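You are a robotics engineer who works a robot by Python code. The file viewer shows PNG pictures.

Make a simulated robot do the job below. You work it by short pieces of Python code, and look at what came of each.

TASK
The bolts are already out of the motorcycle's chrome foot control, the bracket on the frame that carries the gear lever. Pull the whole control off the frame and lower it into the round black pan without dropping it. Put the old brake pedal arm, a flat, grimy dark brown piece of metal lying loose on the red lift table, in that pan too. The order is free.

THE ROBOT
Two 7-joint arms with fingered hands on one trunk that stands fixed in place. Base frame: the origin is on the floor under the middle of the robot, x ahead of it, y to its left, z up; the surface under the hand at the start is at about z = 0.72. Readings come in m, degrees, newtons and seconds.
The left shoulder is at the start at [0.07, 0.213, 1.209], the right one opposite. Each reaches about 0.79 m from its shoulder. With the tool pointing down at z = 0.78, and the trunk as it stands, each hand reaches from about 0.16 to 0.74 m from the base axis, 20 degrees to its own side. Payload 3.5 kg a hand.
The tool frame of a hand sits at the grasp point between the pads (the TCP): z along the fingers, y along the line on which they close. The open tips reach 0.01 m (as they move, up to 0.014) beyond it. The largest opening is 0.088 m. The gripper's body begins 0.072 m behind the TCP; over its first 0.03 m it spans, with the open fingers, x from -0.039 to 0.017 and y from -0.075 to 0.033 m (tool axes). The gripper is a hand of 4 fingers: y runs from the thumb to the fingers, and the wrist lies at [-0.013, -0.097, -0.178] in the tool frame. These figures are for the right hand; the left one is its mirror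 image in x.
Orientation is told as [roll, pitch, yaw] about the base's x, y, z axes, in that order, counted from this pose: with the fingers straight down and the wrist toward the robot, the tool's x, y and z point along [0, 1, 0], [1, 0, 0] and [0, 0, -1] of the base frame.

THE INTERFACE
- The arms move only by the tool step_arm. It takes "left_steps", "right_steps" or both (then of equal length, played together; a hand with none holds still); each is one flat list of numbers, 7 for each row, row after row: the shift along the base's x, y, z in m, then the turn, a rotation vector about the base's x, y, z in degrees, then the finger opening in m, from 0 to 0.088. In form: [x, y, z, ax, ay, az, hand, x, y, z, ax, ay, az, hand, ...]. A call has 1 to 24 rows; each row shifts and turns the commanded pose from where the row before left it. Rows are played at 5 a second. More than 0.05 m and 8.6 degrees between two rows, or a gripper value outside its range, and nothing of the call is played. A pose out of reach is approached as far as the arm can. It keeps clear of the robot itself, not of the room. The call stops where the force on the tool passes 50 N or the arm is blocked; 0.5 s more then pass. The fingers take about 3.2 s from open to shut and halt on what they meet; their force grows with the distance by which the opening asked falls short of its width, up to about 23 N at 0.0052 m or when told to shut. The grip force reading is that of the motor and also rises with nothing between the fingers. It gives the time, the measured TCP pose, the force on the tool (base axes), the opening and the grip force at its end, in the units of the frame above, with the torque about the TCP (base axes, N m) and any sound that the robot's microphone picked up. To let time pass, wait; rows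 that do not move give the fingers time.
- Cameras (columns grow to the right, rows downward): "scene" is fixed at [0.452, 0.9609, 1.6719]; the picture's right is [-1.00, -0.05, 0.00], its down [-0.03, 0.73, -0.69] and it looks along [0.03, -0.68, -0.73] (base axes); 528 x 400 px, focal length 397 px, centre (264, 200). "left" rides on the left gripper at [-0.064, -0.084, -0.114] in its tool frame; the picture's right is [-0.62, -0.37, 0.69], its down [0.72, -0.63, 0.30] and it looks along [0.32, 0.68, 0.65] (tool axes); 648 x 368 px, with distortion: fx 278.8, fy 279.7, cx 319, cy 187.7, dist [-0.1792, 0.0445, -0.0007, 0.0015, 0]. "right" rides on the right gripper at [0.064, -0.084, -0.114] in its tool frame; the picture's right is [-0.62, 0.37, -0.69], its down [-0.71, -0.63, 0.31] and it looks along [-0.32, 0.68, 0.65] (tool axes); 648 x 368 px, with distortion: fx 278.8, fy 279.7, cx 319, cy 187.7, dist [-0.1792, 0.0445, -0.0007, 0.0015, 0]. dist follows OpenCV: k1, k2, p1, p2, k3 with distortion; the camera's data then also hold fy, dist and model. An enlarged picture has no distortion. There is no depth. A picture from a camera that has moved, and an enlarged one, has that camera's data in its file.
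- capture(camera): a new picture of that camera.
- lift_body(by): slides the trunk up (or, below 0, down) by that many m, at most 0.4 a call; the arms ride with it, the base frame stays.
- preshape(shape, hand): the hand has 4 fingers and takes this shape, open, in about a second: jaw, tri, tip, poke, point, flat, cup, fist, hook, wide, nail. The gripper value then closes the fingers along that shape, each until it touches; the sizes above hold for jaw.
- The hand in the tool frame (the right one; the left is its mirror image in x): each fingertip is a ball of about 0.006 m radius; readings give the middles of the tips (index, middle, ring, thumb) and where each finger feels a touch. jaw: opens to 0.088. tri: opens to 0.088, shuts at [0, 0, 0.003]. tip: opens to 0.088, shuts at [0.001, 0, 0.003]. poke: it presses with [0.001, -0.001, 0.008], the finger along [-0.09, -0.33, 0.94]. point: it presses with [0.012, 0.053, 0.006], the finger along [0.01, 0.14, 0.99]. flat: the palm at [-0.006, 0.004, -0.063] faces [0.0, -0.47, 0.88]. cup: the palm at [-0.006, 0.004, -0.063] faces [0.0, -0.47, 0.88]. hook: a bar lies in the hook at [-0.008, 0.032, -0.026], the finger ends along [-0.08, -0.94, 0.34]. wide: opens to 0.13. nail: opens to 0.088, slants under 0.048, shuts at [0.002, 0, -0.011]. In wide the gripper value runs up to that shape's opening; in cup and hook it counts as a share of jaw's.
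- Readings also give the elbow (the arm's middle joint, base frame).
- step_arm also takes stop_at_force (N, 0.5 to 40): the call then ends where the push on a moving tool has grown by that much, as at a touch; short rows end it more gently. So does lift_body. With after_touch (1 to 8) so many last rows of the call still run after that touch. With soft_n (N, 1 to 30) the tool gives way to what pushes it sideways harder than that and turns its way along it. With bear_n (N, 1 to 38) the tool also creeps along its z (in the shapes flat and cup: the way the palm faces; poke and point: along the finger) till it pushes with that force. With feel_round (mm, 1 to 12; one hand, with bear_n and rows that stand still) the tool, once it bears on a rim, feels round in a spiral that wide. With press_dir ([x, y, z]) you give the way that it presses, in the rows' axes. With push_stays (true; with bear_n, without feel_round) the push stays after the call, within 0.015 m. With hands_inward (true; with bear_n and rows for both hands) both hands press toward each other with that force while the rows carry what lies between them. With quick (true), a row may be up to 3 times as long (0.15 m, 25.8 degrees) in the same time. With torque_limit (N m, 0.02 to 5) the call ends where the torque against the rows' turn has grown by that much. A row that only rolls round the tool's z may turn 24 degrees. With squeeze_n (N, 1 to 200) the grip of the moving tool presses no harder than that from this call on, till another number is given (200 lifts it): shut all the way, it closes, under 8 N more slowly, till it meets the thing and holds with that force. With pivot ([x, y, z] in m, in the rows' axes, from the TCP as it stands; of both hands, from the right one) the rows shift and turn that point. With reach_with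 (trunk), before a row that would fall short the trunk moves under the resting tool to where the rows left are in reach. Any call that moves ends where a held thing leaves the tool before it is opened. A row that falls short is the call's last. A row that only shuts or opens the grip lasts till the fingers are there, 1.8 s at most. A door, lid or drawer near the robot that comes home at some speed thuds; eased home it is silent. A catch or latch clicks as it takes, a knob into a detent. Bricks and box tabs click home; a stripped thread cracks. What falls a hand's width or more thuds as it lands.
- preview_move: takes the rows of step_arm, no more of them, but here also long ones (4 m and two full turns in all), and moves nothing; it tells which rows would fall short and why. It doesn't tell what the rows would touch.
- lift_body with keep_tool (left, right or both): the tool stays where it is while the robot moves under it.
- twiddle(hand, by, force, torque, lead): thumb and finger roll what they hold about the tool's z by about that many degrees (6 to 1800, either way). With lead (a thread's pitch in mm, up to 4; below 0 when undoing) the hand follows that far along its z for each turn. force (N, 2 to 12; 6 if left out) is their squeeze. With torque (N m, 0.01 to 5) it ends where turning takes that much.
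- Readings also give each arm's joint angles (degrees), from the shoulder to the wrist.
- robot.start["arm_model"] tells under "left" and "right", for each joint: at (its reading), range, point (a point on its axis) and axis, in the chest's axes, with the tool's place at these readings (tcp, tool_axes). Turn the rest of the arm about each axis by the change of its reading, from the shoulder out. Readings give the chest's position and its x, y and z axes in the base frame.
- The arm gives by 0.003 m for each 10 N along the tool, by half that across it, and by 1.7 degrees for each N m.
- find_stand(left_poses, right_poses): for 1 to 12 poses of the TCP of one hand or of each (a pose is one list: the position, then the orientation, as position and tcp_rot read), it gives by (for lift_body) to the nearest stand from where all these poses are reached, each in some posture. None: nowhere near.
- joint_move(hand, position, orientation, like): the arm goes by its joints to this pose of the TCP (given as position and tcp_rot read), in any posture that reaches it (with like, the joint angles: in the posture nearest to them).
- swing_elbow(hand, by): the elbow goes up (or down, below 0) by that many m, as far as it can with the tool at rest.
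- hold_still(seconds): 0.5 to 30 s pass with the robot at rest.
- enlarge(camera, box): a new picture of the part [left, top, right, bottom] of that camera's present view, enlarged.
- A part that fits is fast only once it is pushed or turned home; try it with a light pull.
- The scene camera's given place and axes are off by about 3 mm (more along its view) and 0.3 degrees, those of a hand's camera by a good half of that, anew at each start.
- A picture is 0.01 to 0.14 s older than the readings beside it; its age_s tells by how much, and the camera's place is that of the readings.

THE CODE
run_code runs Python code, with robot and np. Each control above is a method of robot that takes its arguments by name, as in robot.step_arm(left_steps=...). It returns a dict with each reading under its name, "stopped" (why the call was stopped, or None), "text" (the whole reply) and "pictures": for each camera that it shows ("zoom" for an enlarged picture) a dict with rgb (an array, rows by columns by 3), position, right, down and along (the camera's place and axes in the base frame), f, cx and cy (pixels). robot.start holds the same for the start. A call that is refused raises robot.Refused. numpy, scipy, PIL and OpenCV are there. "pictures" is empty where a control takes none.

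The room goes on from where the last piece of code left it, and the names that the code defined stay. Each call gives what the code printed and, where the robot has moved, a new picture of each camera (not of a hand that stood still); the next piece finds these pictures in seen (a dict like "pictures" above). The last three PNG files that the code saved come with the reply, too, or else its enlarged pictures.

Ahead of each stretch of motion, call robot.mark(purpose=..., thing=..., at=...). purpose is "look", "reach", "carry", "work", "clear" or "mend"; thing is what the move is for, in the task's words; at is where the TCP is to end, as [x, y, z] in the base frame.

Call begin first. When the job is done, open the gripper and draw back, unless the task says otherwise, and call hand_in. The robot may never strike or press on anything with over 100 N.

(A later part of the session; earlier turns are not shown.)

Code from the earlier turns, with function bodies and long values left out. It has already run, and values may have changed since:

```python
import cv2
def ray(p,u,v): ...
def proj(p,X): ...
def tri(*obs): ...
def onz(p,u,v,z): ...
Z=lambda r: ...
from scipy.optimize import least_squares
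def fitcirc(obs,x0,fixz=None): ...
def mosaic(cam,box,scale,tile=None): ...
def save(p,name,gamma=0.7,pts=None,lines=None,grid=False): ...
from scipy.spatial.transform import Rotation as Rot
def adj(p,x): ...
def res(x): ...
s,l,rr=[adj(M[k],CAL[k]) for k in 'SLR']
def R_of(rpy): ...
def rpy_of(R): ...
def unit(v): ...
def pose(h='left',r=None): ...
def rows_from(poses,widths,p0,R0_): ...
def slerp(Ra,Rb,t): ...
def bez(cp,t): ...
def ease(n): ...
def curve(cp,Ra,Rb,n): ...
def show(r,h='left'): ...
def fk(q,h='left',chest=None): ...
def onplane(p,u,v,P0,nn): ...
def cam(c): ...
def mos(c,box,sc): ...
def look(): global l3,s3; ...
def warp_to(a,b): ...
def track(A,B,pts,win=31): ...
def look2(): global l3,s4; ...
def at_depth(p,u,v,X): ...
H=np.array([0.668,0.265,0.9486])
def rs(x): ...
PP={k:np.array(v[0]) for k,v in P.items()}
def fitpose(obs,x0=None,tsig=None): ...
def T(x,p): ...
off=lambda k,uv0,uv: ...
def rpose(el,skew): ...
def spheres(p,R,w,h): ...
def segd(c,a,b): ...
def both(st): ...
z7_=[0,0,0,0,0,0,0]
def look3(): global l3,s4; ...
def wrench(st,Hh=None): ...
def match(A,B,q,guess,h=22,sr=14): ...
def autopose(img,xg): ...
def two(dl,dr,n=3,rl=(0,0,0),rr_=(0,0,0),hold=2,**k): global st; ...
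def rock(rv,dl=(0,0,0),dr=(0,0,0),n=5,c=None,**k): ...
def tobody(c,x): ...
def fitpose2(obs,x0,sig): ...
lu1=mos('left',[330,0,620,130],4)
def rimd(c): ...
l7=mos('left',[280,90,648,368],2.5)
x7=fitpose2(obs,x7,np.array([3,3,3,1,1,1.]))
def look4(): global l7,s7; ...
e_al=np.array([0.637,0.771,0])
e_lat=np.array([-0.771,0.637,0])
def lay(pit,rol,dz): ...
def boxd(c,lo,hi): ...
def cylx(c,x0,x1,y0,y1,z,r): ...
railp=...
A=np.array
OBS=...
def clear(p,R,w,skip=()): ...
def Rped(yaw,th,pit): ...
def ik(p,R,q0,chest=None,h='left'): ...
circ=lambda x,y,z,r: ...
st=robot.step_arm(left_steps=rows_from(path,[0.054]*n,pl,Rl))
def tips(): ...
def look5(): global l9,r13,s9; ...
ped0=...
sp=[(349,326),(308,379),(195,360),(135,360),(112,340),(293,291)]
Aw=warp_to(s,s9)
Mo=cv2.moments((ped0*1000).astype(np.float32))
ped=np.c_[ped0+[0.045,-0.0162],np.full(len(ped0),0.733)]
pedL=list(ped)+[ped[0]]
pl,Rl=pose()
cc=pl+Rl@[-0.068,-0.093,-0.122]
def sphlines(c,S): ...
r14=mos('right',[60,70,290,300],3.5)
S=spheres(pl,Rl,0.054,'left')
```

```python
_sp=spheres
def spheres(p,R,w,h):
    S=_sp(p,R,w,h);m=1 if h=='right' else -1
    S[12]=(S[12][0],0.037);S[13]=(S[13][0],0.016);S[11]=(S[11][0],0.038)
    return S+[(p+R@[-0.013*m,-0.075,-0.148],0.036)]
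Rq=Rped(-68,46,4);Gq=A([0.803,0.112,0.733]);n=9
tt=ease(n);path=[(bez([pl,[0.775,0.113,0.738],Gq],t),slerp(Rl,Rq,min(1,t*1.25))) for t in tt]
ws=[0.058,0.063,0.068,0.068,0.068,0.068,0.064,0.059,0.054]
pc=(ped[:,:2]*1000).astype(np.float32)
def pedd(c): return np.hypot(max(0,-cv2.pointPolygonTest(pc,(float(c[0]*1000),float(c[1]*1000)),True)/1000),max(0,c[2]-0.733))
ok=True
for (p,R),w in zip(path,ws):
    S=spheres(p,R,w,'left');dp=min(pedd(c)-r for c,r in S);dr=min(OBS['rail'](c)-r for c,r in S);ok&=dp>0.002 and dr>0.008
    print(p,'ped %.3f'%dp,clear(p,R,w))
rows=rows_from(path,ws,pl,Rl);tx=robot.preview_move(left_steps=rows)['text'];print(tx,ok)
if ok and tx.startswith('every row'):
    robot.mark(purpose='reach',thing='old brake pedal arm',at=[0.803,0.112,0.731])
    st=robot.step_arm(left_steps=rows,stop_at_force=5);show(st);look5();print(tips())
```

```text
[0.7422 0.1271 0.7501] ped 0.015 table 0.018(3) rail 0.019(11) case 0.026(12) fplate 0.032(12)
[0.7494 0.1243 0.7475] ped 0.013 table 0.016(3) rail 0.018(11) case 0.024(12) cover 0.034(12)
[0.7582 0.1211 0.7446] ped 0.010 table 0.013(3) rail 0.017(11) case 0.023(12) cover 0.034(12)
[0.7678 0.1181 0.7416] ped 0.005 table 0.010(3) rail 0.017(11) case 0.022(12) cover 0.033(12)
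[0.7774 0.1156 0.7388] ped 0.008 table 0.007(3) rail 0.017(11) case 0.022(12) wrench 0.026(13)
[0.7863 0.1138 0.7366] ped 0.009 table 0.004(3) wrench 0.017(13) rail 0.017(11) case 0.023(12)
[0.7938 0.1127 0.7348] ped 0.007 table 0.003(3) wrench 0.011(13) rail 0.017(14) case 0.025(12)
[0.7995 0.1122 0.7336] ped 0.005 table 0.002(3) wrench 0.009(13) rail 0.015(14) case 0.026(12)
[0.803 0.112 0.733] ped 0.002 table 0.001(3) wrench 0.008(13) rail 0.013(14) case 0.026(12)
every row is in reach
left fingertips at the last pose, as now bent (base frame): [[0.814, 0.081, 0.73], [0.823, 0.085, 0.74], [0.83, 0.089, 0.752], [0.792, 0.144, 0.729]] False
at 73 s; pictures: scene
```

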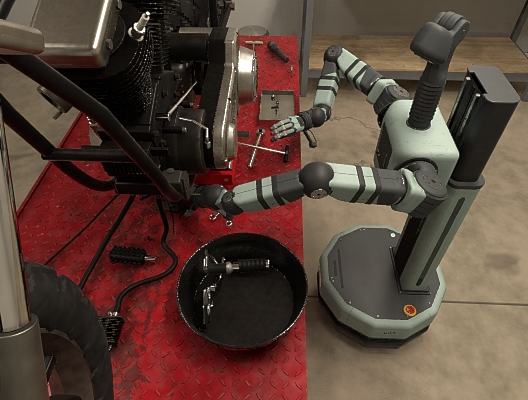

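```python
robot.mark(purpose='reach',thing='old brake pedal arm',at=[0.803,0.112,0.731])
st=robot.step_arm(left_steps=rows,stop_at_force=5);show(st);look5();print(tips())
```

```text
stopped None t 76.8
left_position [0.805, 0.111, 0.7315]
left_tcp_rot [46.0, -4.3, -68.2]
left_contact_force [0.3, -0.7, 0.9]
left_wrist_torque [0.04, -0.01, 0.01]
left_width 0.0559
left_grasp_force 0.1
left_shape jaw
left_fingertips [[-0.0058, 0.0318, 0.0034], [0.0083, 0.0328, 0.003], [0.0234, 0.0326, -0.0003], [0.0003, -0.0338, 0.0031]]
left_joint angles [95.0, -0.6, 10.6, 22.9, -16.1, -17.1, -73.9]
left_elbow [0.3666, 0.206, 0.9174]
left joints allow a turn about the tool's z of [0.0, -90.0]
chest position [0.0046, -0.001, 0.9187]
[[0.8155 0.0805 0.7274]
 [0.8244 0.0838 0.7378]
 [0.8315 0.088  0.7509]
 [0.7948 0.1431 0.727 ]]
at 77 s; pictures: scene, left, a.png, b.png, c.png
```

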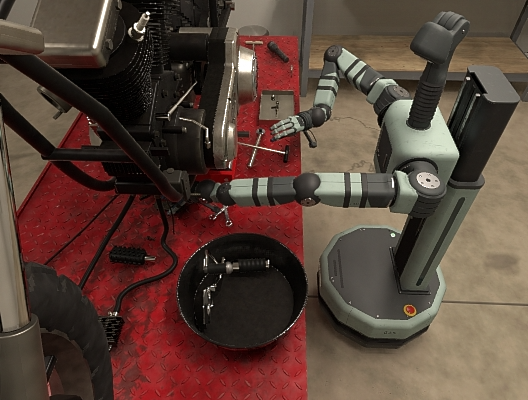

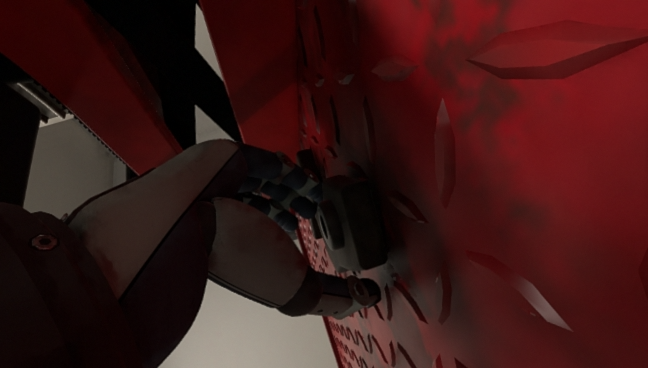

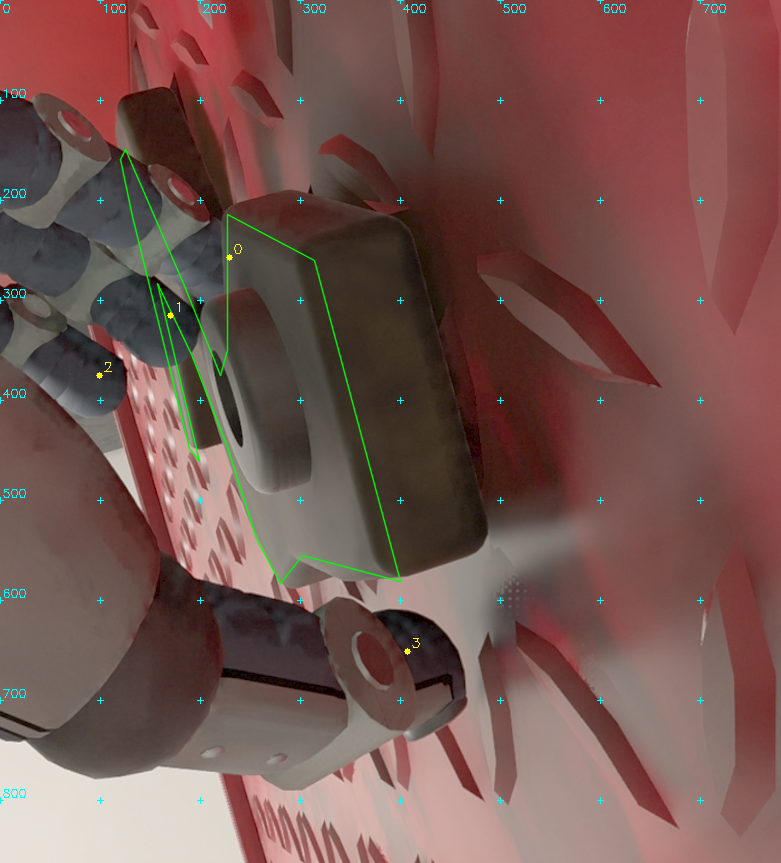

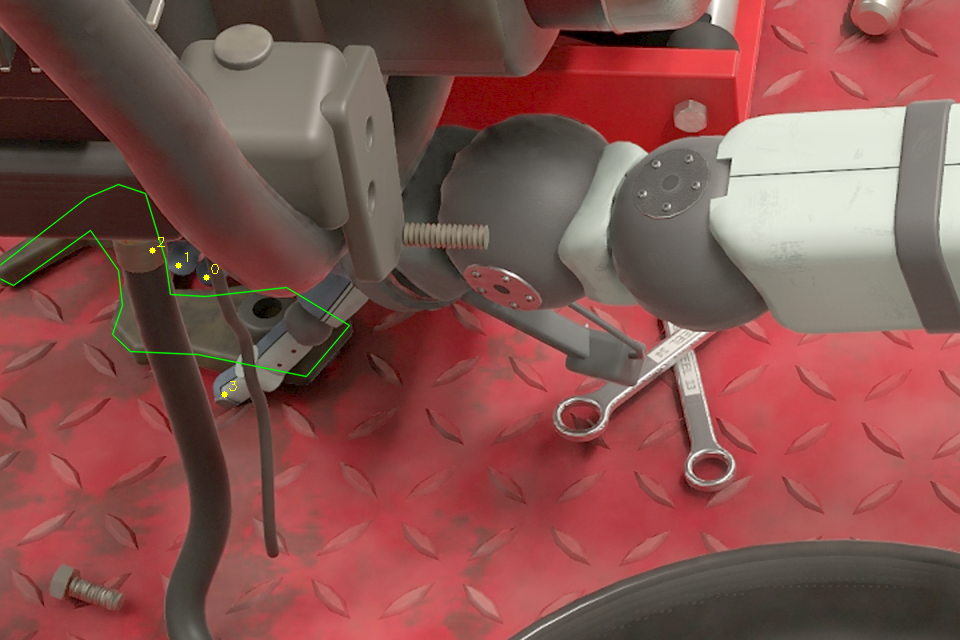

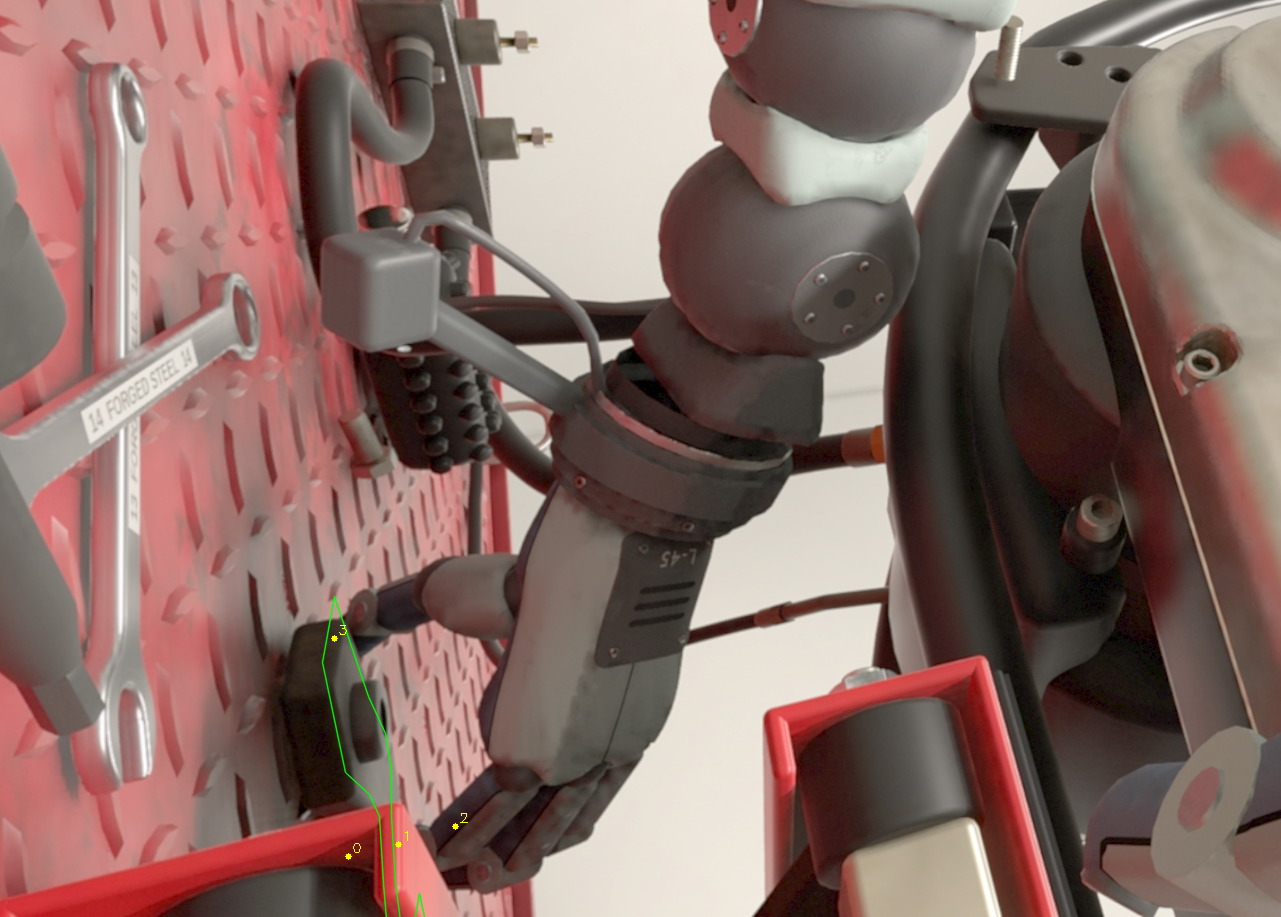

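```python
st=robot.step_arm(left_steps=[0,0,-0.0007,0,0,0,0.04]+z7_*3);show(st);look5();print(tips())
p,R=pose();print([None if t is None else (p+R@A(t)).round(4) for t in st['left_touch']])
```

```text
stopped None t 79.0
left_position [0.804, 0.1106, 0.7325]
left_tcp_rot [46.0, -4.5, -68.2]
left_contact_force [-0.2, -0.3, 0.8]
left_mean force [0.32, -0.65, 0.63]
left_wrist_torque [-0.03, -0.08, -0.06]
left_width 0.0297
left_grasp_force 23.4
left_shape jaw
left_fingertips [[-0.0055, 0.0221, 0.0025], [0.0086, 0.0224, 0.0031], [0.0233, 0.016, 0.0003], [0.0001, -0.0199, 0.0018]]
left_touch [[-0.0055, 0.0186, 0.0035], [0.0053, 0.0221, 0.0091], None, [-0.0007, -0.0166, 0.0017]]
left_joint angles [95.0, -0.5, 10.6, 22.9, -16.2, -17.0, -73.9]
left_elbow [0.3666, 0.206, 0.9174]
left joints allow a turn about the tool's z of [0.0, -90.0]
chest position [0.0045, -0.0011, 0.9187]
[[0.8105 0.089  0.7286]
 [0.8198 0.0932 0.7383]
 [0.8247 0.1031 0.7503]
 [0.7979 0.1294 0.7298]]
[array([0.8099, 0.0924, 0.7276]), array([0.8218, 0.0938, 0.7317]), None, array([0.7986, 0.1261, 0.7295])]
at 79 s; pictures: scene, left, a.png, b.png, c.png
```

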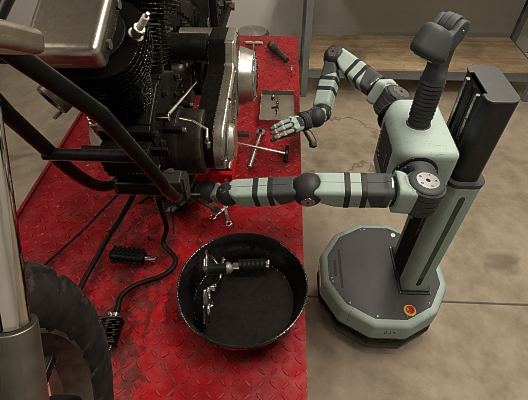

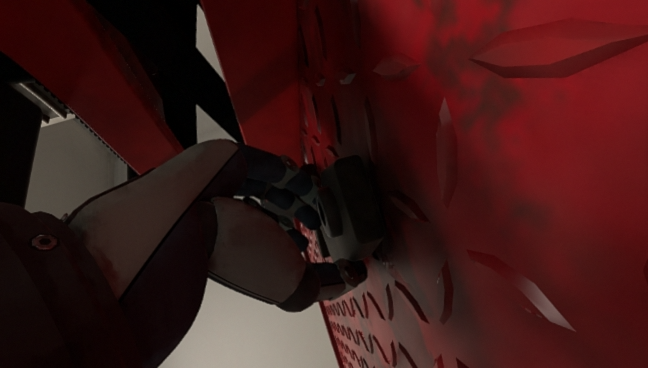

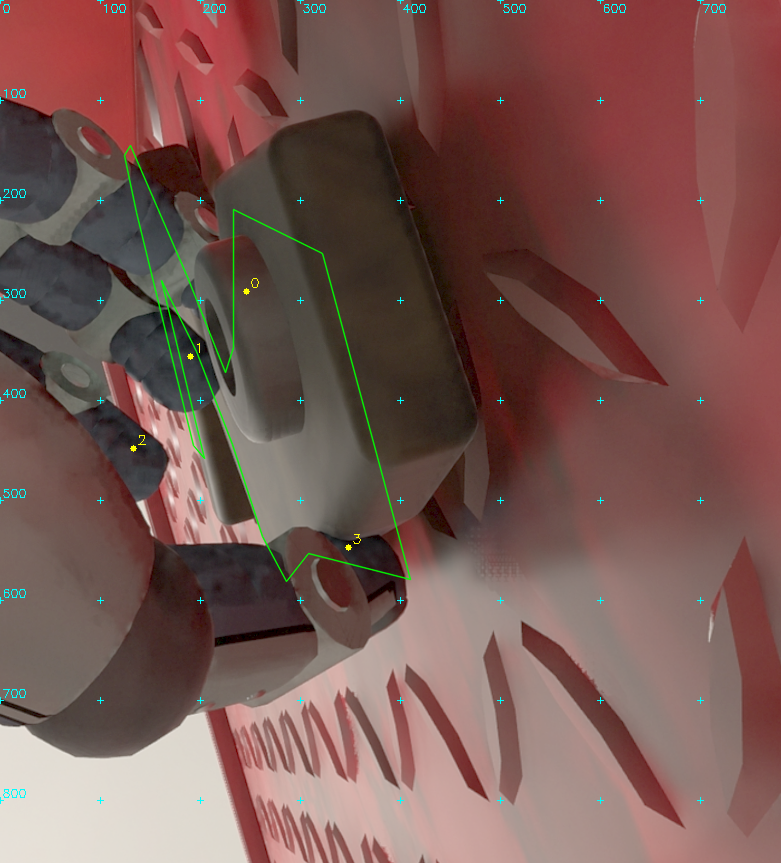

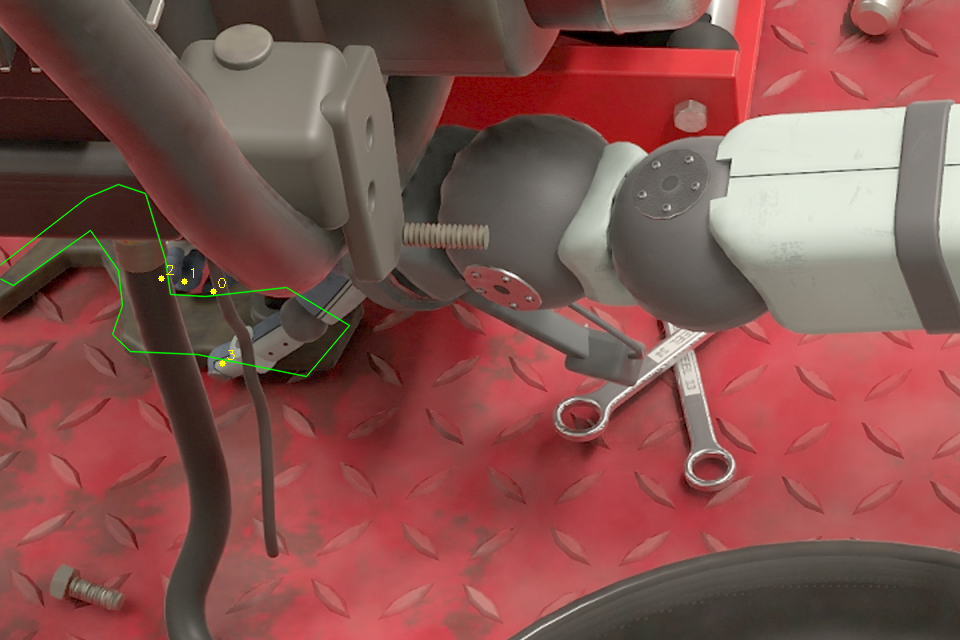

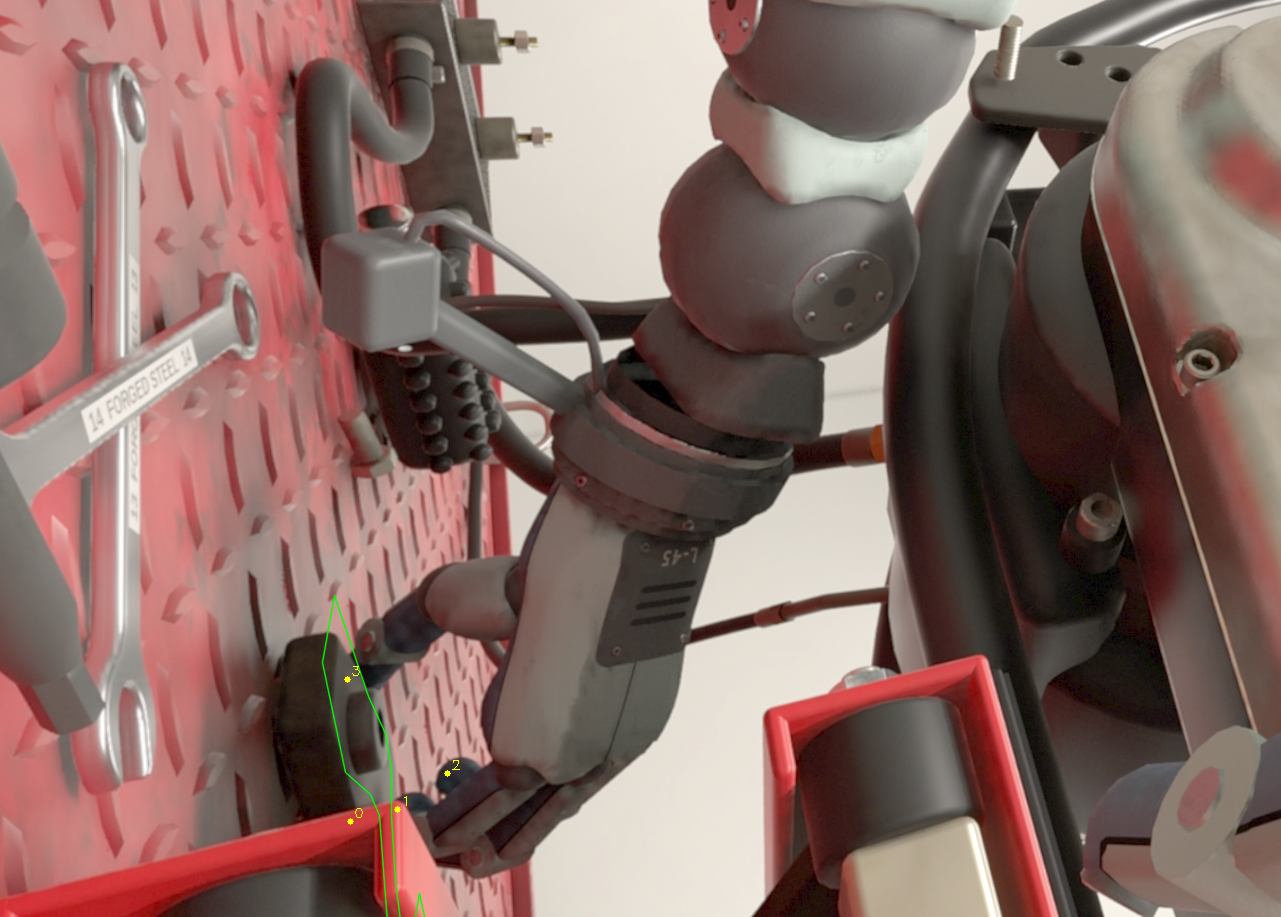

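```python
pq,Rqq=pose()
robot.mark(purpose='carry',thing='old brake pedal arm',at=[0.50,0.47,0.735])
path=curve([pq,pq+[-0.015,0.005,0.012],pq+[-0.05,0.022,0.02]],Rqq,Rqq,7)
for p,R in path: print(p,clear(p,R,0.03,('table',)))
st=robot.step_arm(left_steps=rows_from(path,[0]*7,pq,Rqq));show(st)
pedL=[p+Rot.from_euler('z',12,degrees=True).apply(a-pq) for a in list(ped)+[ped[0]]]
look5()
```

```text
[0.8013 0.1115 0.7345] wrench 0.009(13) rail 0.014(14) case 0.026(12) cover 0.038(12)
[0.7961 0.1135 0.7378] wrench 0.013(13) rail 0.014(14) case 0.023(12) cover 0.035(12)
[0.7885 0.1166 0.7416] rail 0.014(11) wrench 0.018(13) case 0.021(12) cover 0.033(12)
[0.7791 0.1208 0.7453] rail 0.014(11) case 0.020(12) wrench 0.026(13) cover 0.031(12)
[0.769  0.1254 0.7486] rail 0.017(11) case 0.022(12) cover 0.030(12) wrench 0.031(13)
[0.7599 0.1298 0.7511] rail 0.021(11) case 0.025(12) cover 0.029(12) wrench 0.034(13)
[0.754  0.1326 0.7525] rail 0.025(11) case 0.028(12) cover 0.029(12) wrench 0.035(13)
stopped None t 80.8
left_position [0.7534, 0.1349, 0.7517]
left_tcp_rot [46.0, -4.1, -68.1]
left_contact_force [0.4, 0.2, -3.5]
left_wrist_torque [0.07, 0.05, 0.03]
left_width 0.0228
left_grasp_force 23.3
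left_shape jaw
left_fingertips [[-0.0063, 0.0234, 0.0042], [0.0089, 0.0113, 0.0], [0.0228, 0.0142, 0.0001], [0.0011, -0.0171, 0.0025]]
left_touch [[-0.0073, 0.0202, 0.0041], None, None, [-0.0015, -0.0138, 0.0008]]
left_joint angles [116.2, 3.0, 4.9, 62.2, -19.7, 0.7, -76.3]
left_elbow [0.3469, 0.2272, 1.0231]
left joints allow a turn about the tool's z of [40.0, -140.0]
chest position [0.0049, -0.0007, 0.9187]
at 81 s; pictures: scene, left, a.png, b.png, c.png
```

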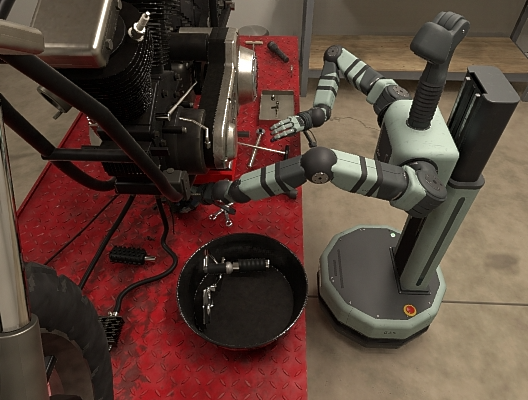

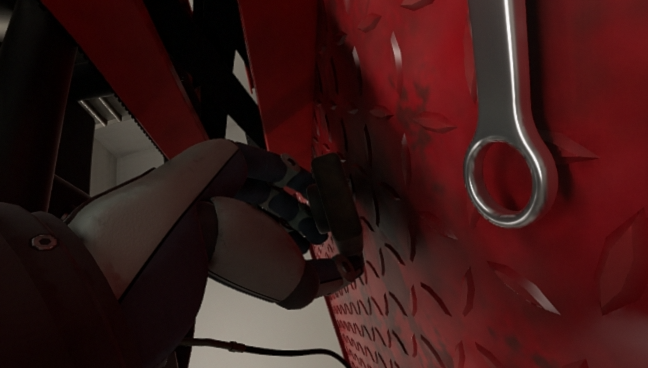

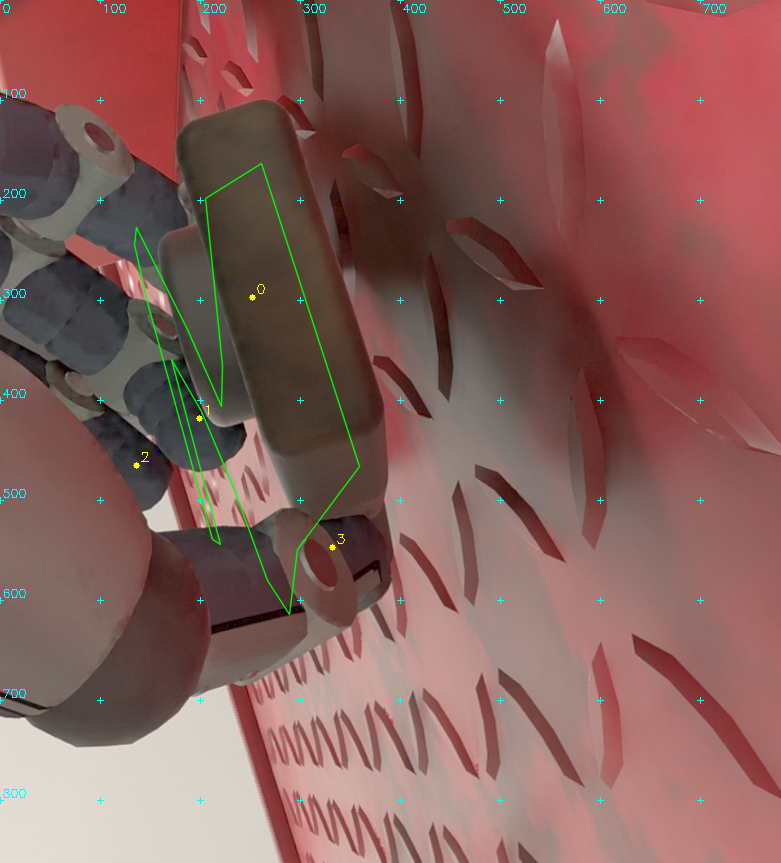

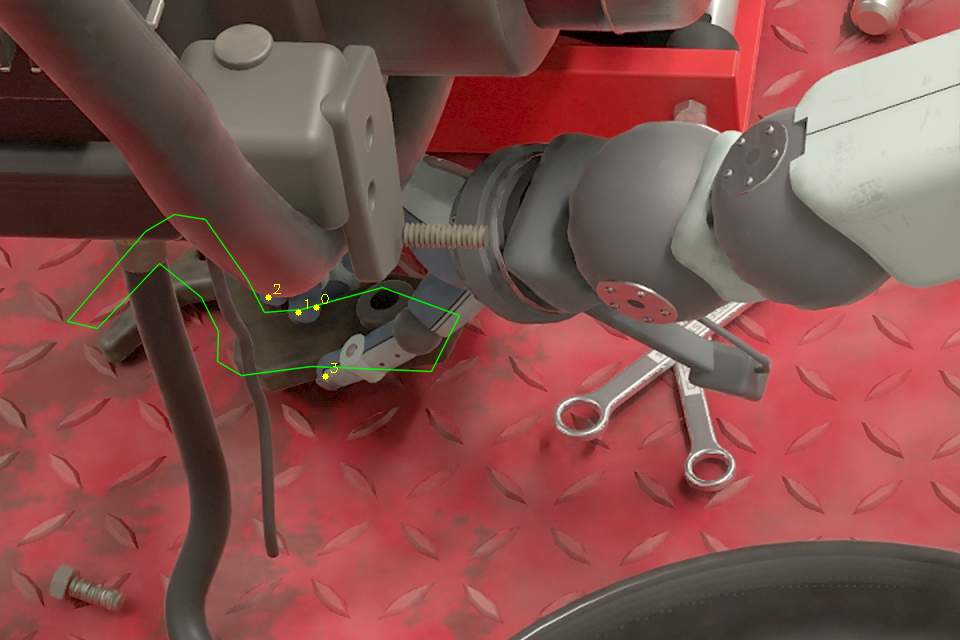

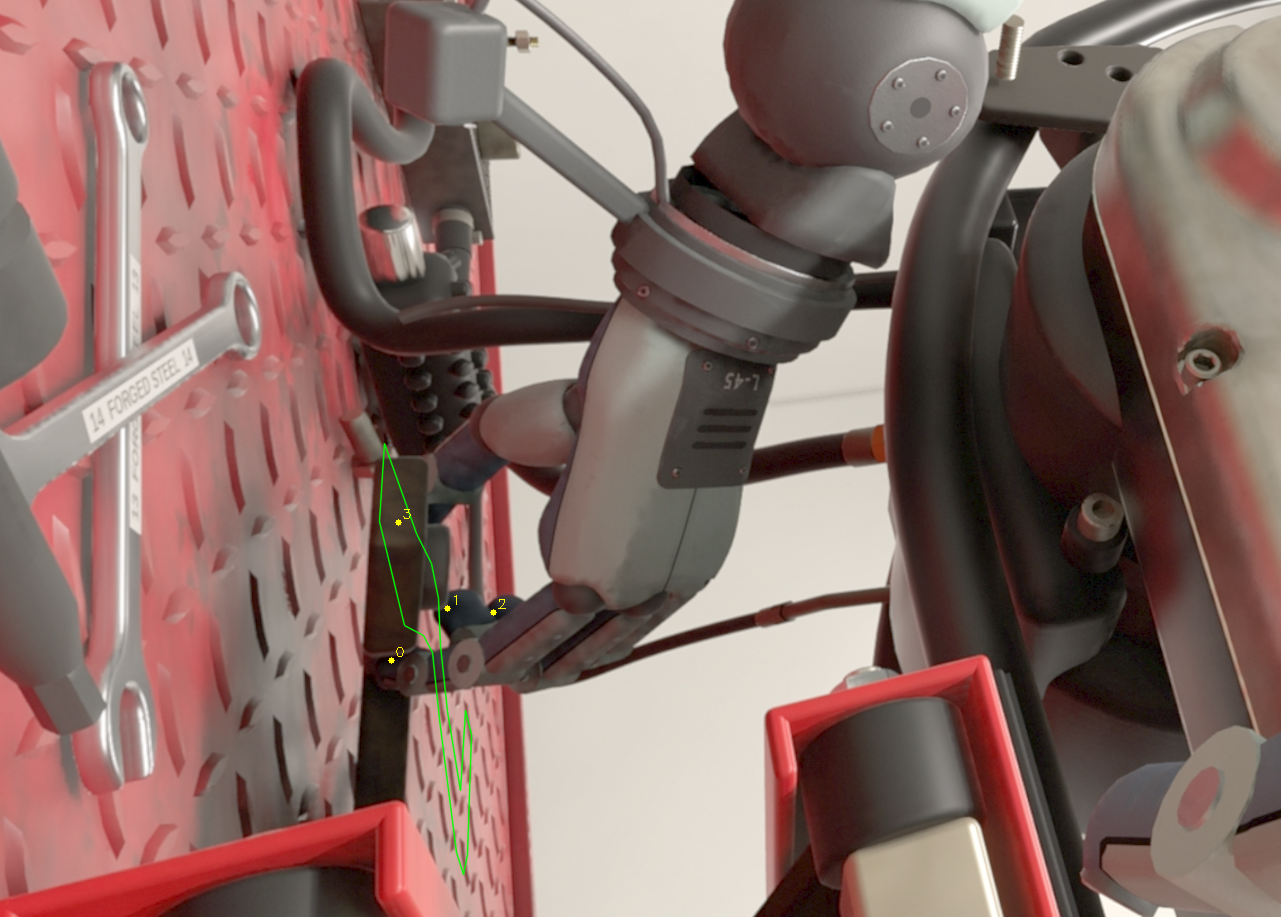

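```python
p,R=pose();l9prev=l9
path=curve([p,p+[-0.035,0.015,0.018]],R,R,5)
for a,b in path: print(a,clear(a,b,0.03,('table',)))
st=robot.step_arm(left_steps=rows_from(path,[0]*5,p,R));show(st)
p,R=pose();pedL=[p+(Rot.from_rotvec(np.radians(12)*A([-0.37,0.93,0]))*Rot.from_euler('z',14,degrees=True)).apply(a-pq) for a in list(ped)+[ped[0]]]
look5()
```

```text
[0.7486 0.137  0.7542] rail 0.027(11) cover 0.029(12) case 0.031(14) wrench 0.038(13)
[0.7405 0.1404 0.7583] cover 0.027(12) rail 0.030(10) case 0.030(14) wrench 0.044(13)
[0.7313 0.1444 0.7631] cover 0.025(12) rail 0.030(10) case 0.031(14) wrench 0.049(8)
[0.7232 0.1478 0.7672] cover 0.025(12) rail 0.032(7) case 0.032(11) wrench 0.048(8)
[0.7184 0.1499 0.7697] cover 0.025(12) rail 0.030(7) case 0.031(11) wrench 0.048(8)
stopped None t 82.3
left_position [0.7197, 0.1505, 0.7703]
left_tcp_rot [46.0, -4.1, -68.1]
left_contact_force [-1.0, -1.0, -2.8]
left_wrist_torque [0.05, 0.06, -0.01]
left_width 0.0228
left_grasp_force 22.9
left_shape jaw
left_fingertips [[-0.0063, 0.0234, 0.0042], [0.0089, 0.0113, 0.0], [0.0228, 0.0142, 0.0001], [-0.0028, -0.0182, 0.0025]]
left_touch [[-0.0075, 0.0209, 0.004], None, None, [-0.0035, -0.0145, 0.001]]
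left_joint angles [124.8, 5.7, 4.2, 76.2, -20.7, 5.0, -79.8]
left_elbow [0.3274, 0.2432, 1.0664]
left joints allow a turn about the tool's z of [80.0, -180.0]
chest position [0.0048, -0.0007, 0.9189]
at 82 s; pictures: scene, left, a.png, b.png, c.png
```

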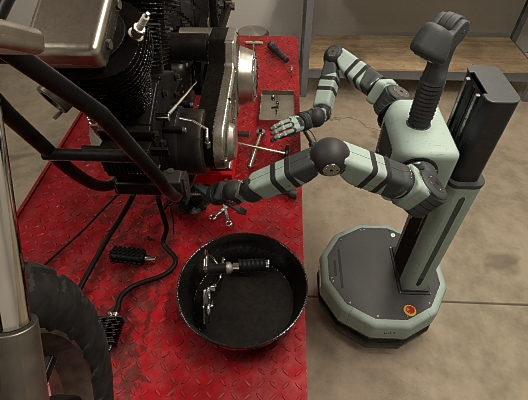

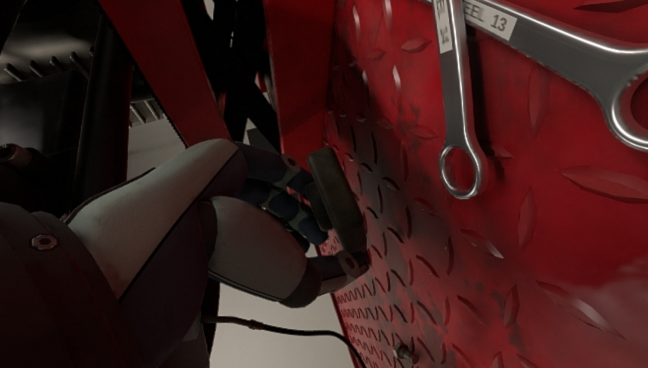

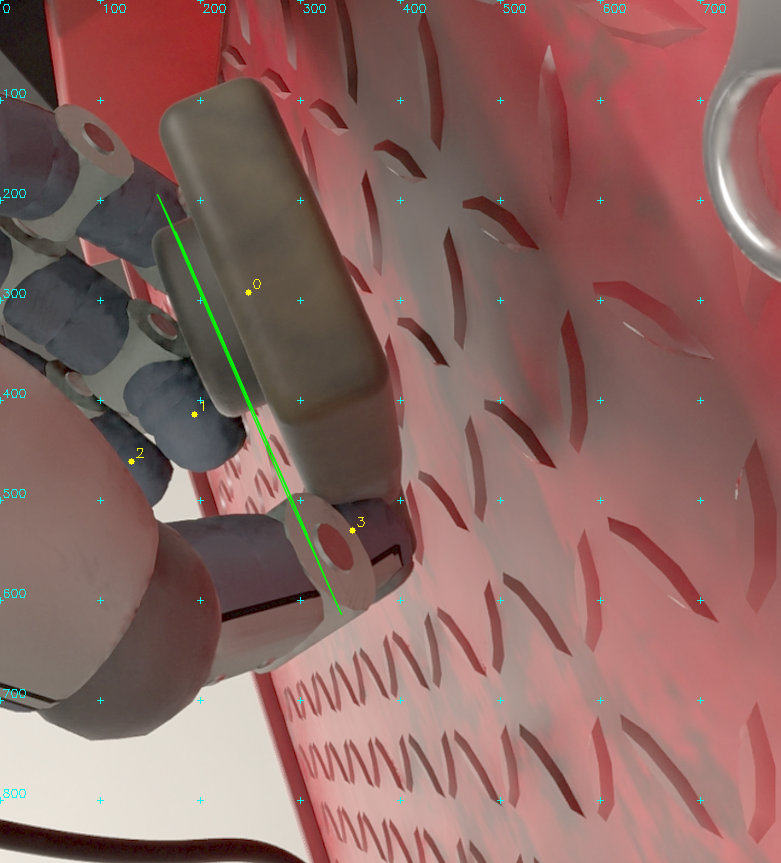

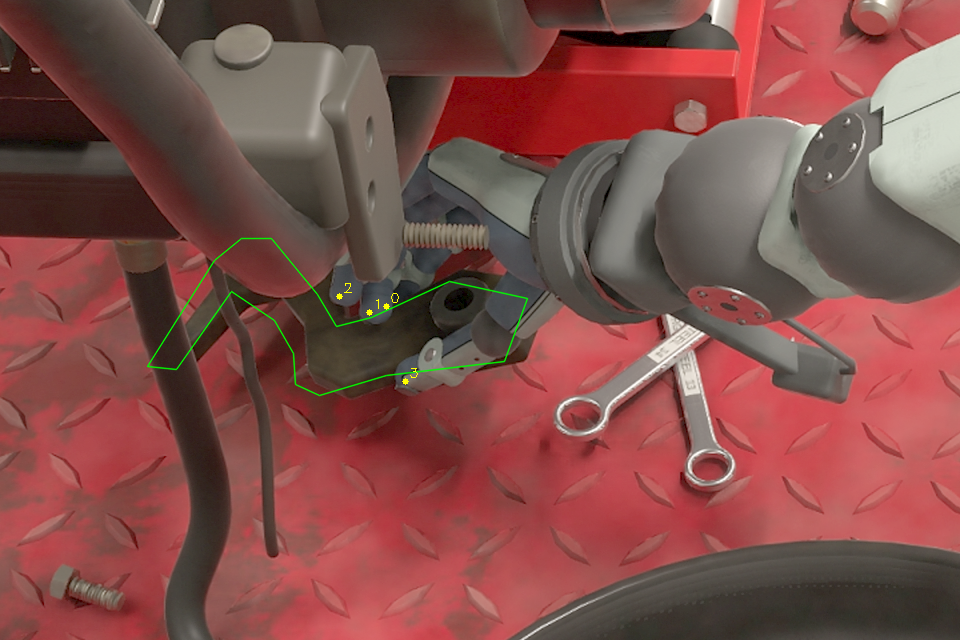

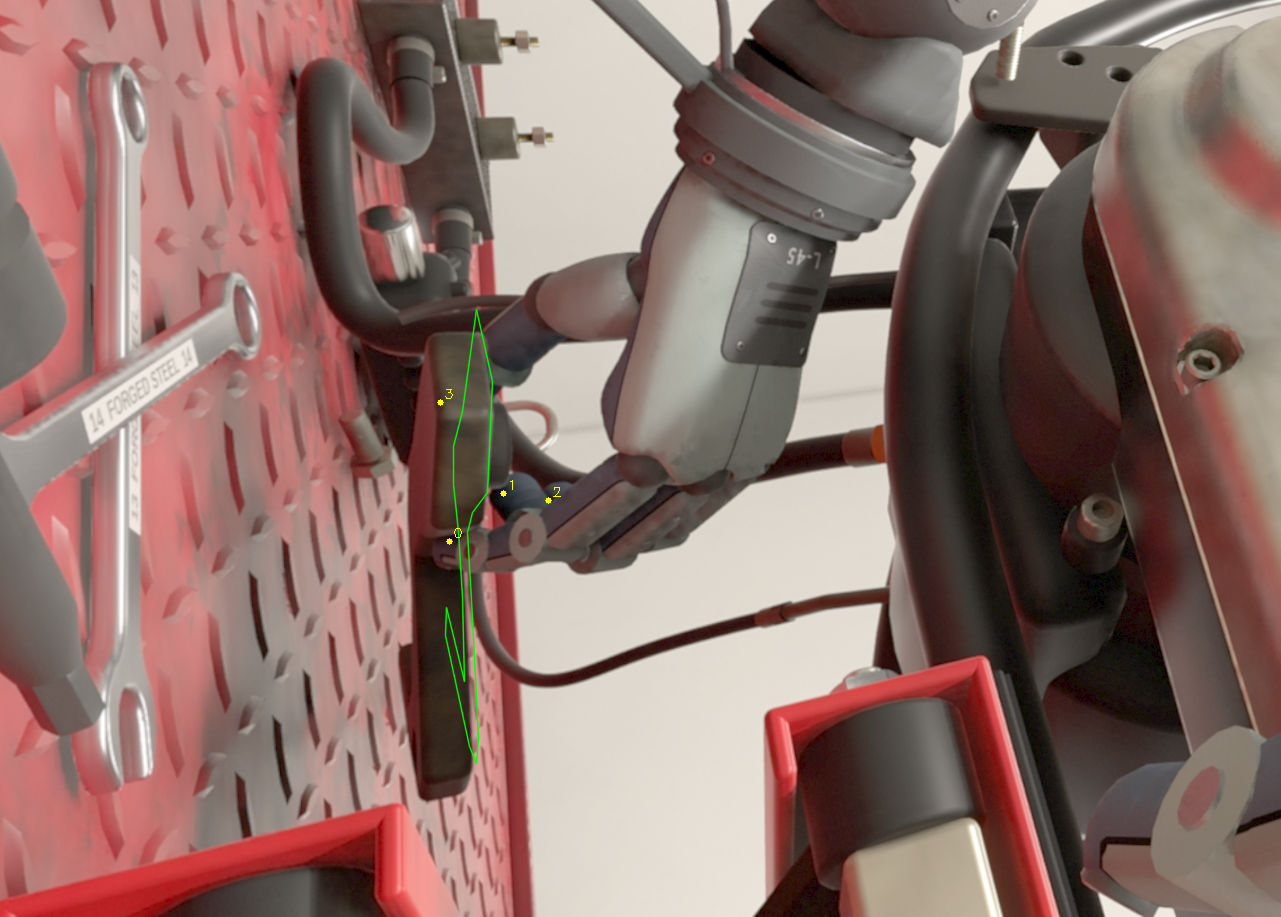

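```python
p,R=pose();hole=A([0.7373+0.045,0.1285-0.0162,0.739])
ob=[(s9,hole,(458,299)),(s9,ped[2],(310,376)),(s9,ped[3],(338,390)),(s9,ped[5],(522,350)),(s9,ped[16],(255,303)),(r13,ped[11],(470,772)),(r13,ped[5],(480,335)),(r13,ped[6],(490,405)),(r13,ped[7],(484,527)),(l9,ped[6],(160,112)),(l9,ped[5],(280,425))]
r=least_squares(lambda x:np.concatenate([(proj(c,p+Rot.from_rotvec(x[:3]).apply(a-pq)+x[3:])[0]-uv)*np.linalg.norm(p-c['position'])/c['f']*1000 for c,a,uv in ob]),[0,0.25,0.25,0,0,0],loss='soft_l1')
xp=r.x;print(np.degrees(xp[:3]),xp[3:],r.fun.round(1))
pedbot=ped-[0,0,0.0125]
pedT=(Rot.from_rotvec(xp[:3]).apply(pedbot-pq)+xp[3:])@R
print('lowest',(p+pedT@R.T)[:,2].round(3))
s10=mos('scene',[170,215,320,355],6)
xg=np.r_[(Rot.from_rotvec(np.radians(36)*e_al)*Rot.from_rotvec(np.radians(13.5)*e_lat)*Rot.from_rotvec(x7[:3])).as_rotvec(),0,0,0];xg[3:]=A([0.62,0.51,0.74])-H
x9=fitpose2([(s10,'rub_in',(410,307)),(s10,'rub_out',(575,299)),(s10,'blk_top',(204,450)),(l7,'piv_front',(518,233)),(l7,'piv_back',(580,172)),(l7,'arm_j1',(492,386)),(l7,'arm_j2',(470,468)),(l7,'arm_end',(390,588))],xg,A([3,3,3,1,1,1.]))
shc=tri((s10,368,318),(l7,410,750));print('shift cap',shc)
for k in ('cap','rub_in','piv_back','piv_front','arm_j2','arm_end','blk_top','hole','tip','lever_bend'): print(k,T(x9,PP[k]))
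print('tail',T(x9,[0.6412,0.2179,0.9762]),'armlow',T(x9,[0.5877,0.1767,0.9948]))
print(fitcirc([(s10,u,v) for u,v in [(143,550),(165,435),(220,360),(640,315),(715,405),(743,520),(160,640),(200,705)]],[.53,.43,.7234,.133],fixz=0.7234))
```

```text
[-7.0212 15.7099 13.3866] [-0.0025 -0.0102 -0.0042] [-2.5  2.   0.5 -0.1 -1.2 -1.4 -3.2 -1.  -2.9 -8.9 -2.1 -0.6 -6.  -1.4
  0.9 -0.3 -0.4 -3.4 -3.9 -0.7  0.3 -5.8]
lowest [0.744 0.744 0.743 0.745 0.752 0.764 0.77  0.763 0.754 0.75  0.75  0.748
 0.745 0.741 0.729 0.732 0.741]
rot [55.6139 16.386  26.6105] t [-0.0521  0.2535 -0.199 ] res [ 0.3  0.6 -0.6 -0.1  0.2  0.5 -0.1  0.   0.2 -1.4 -0.   0.9  0.6 -0.3
 -1.2  0.3  0.   0.  -0.  -0.   0.   0. ]
shift cap (array([0.5589, 0.4121, 0.8417]), [0.0, 0.0])
cap [0.4684 0.3319 0.7466]
rub_in [0.5516 0.3452 0.749 ]
piv_back [0.5945 0.3271 0.7484]
piv_front [0.593  0.3391 0.7737]
arm_j2 [0.595  0.4023 0.7749]
arm_end [0.6022 0.4376 0.7979]
blk_top [0.6247 0.4553 0.8041]
hole [0.6203 0.521  0.7494]
tip [0.6008 0.5267 0.831 ]
lever_bend [0.6304 0.3603 0.8298]
tail [0.6164 0.4627 0.7255] armlow [0.5884 0.4028 0.7023]
(array([0.5304, 0.4327, 0.7157, 0.1334]), np.float64(0.0017091791691937197))
at 82 s; pictures: 821_zoom.png, 822_zoom.png, 823_zoom.png
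```

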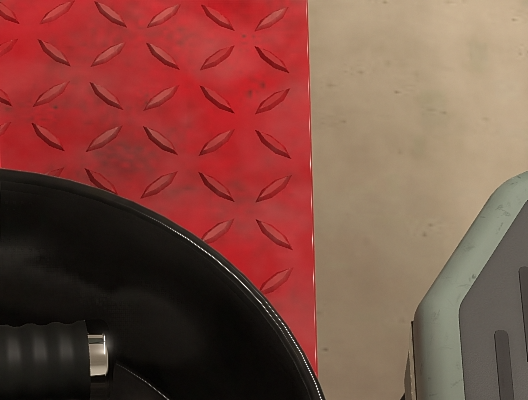

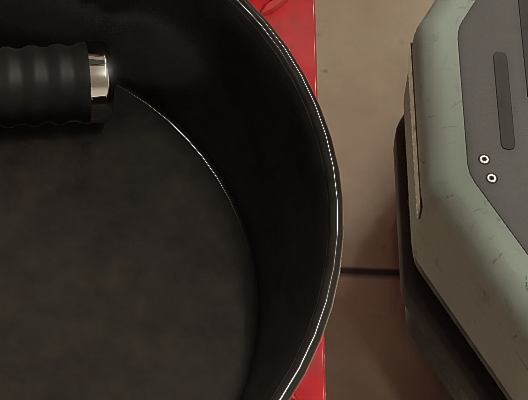

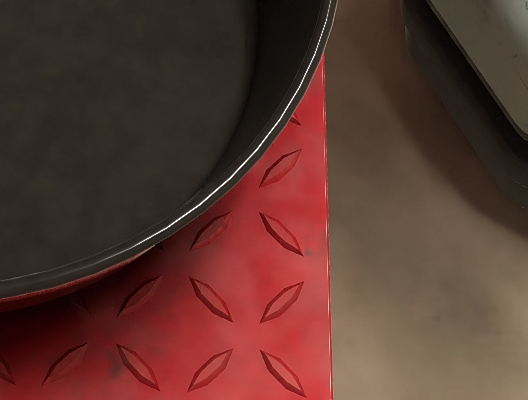

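```python
PAN=A([0.531,0.434])
ctl=[(A([0.47,0.332,0.745]),A([0.59,0.351,0.75]),0.02),(A([0.607,0.34,0.76]),A([0.63,0.36,0.832]),0.008),(A([0.63,0.36,0.835]),A([0.625,0.42,0.845]),0.009),(A([0.615,0.42,0.843]),A([0.572,0.414,0.842]),0.016)]
OBS['ctrl']=lambda c:min([segd(c,a,b)-r for a,b,r in ctl]+[boxd(c,[0.595,0.43,0.72],[0.632,0.535,0.835]),boxd(c,[0.582,0.32,0.72],[0.62,0.44,0.80])])
_sp2=spheres
def spheres(p,R,w,h):
    m=1 if h=='right' else -1
    return _sp2(p,R,w,h)+[(p+R@[0.03*m,-0.068,-0.12],0.007),(p+R@[0.047*m,-0.08,-0.121],0.007)]
pin=A([-0.37,0.93,0]);pin=unit(pin)
flat=Rot.from_euler('z',14,degrees=True).apply(pedbot-pq)
pedT=Rot.from_rotvec(np.radians(17)*pin).apply(flat)@Rqq
def Rset(dy,de): return (Rot.from_euler('z',dy,degrees=True)*Rot.from_rotvec(np.radians(de)*pin)).as_matrix()@Rqq
def score(v,de=12,pr_=False):
    P_=A([v[0],v[1],0.74]);R_=Rset(v[2]*1000,de);S=spheres(P_,R_,0.05,'left')
    fp=P_+Rot.from_euler('z',v[2]*1000,degrees=True).apply(flat);fp[:,2]=0.73
    o=[min(OBS['pan'](c)-r for c,r in S),min(OBS['ctrl'](c)-r for c,r in S),0.133-np.linalg.norm(fp[:,:2]-PAN,axis=1).max()+0.003,min(OBS['ctrl'](c) for c in fp)]
    if pr_: print(de,v,np.round(o,3),'cam',S[13][0],rpy_of(R_))
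    return -min(o)
from scipy.optimize import minimize
sol={}
for de in (8,14,20):
    v=minimize(score,[0.505,0.455,0.07],args=(de,),method='Nelder-Mead',options={'maxfev':250}).x;score(v,de,True);sol[de]=v
```

```text
8 [0.5301 0.4695 0.0679] [0.002 0.004 0.001 0.   ] cam [0.4339 0.3402 0.787 ] [37.9758 -4.4415  0.3524]
14 [0.5302 0.455  0.07  ] [0.001 0.001 0.015 0.   ] cam [0.4387 0.328  0.8003] [31.9589 -4.3407  2.8876]
20 [0.5219 0.4539 0.0866] [0.008 0.009 0.015 0.008] cam [0.4684 0.3126 0.8129] [25.9441 -4.1922 19.9732]
at 82 s; pictures: none, as the robot has not moved
```

```python
for de in (20,24,28):
    for v0 in ([0.48,0.468,0.035],[0.515,0.455,0.09]):
        v=minimize(score,v0,args=(de,),method='Nelder-Mead',options={'maxfev':200}).x;score(v,de,True)
```

```text
20 [0.4745 0.4537 0.0363] [0.015 0.051 0.032 0.015] cam [0.3316 0.4048 0.8129] [ 25.9441  -4.1922 -30.408 ]
20 [0.5202 0.4561 0.0936] [0.011 0.011 0.011 0.019] cam [0.4841 0.3094 0.8129] [25.9441 -4.1922 26.9222]
24 [0.4746 0.4593 0.0358] [0.018 0.058 0.031 0.018] cam [0.3341 0.416  0.8209] [ 21.9356  -4.0676 -30.5302]
24 [0.5187 0.4529 0.0927] [0.015 0.015 0.015 0.019] cam [0.4782 0.3116 0.8209] [21.9356 -4.0676 26.3406]
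28 [0.4739 0.4614 0.0363] [0.021 0.058 0.03  0.021] cam [0.3369 0.4221 0.8286] [ 17.9285  -3.9232 -29.8453]
28 [0.515  0.4468 0.0993] [0.019 0.019 0.019 0.032] cam [0.488  0.3069 0.8286] [17.9285 -3.9232 33.252 ]
at 82 s; pictures: none, as the robot has not moved
```

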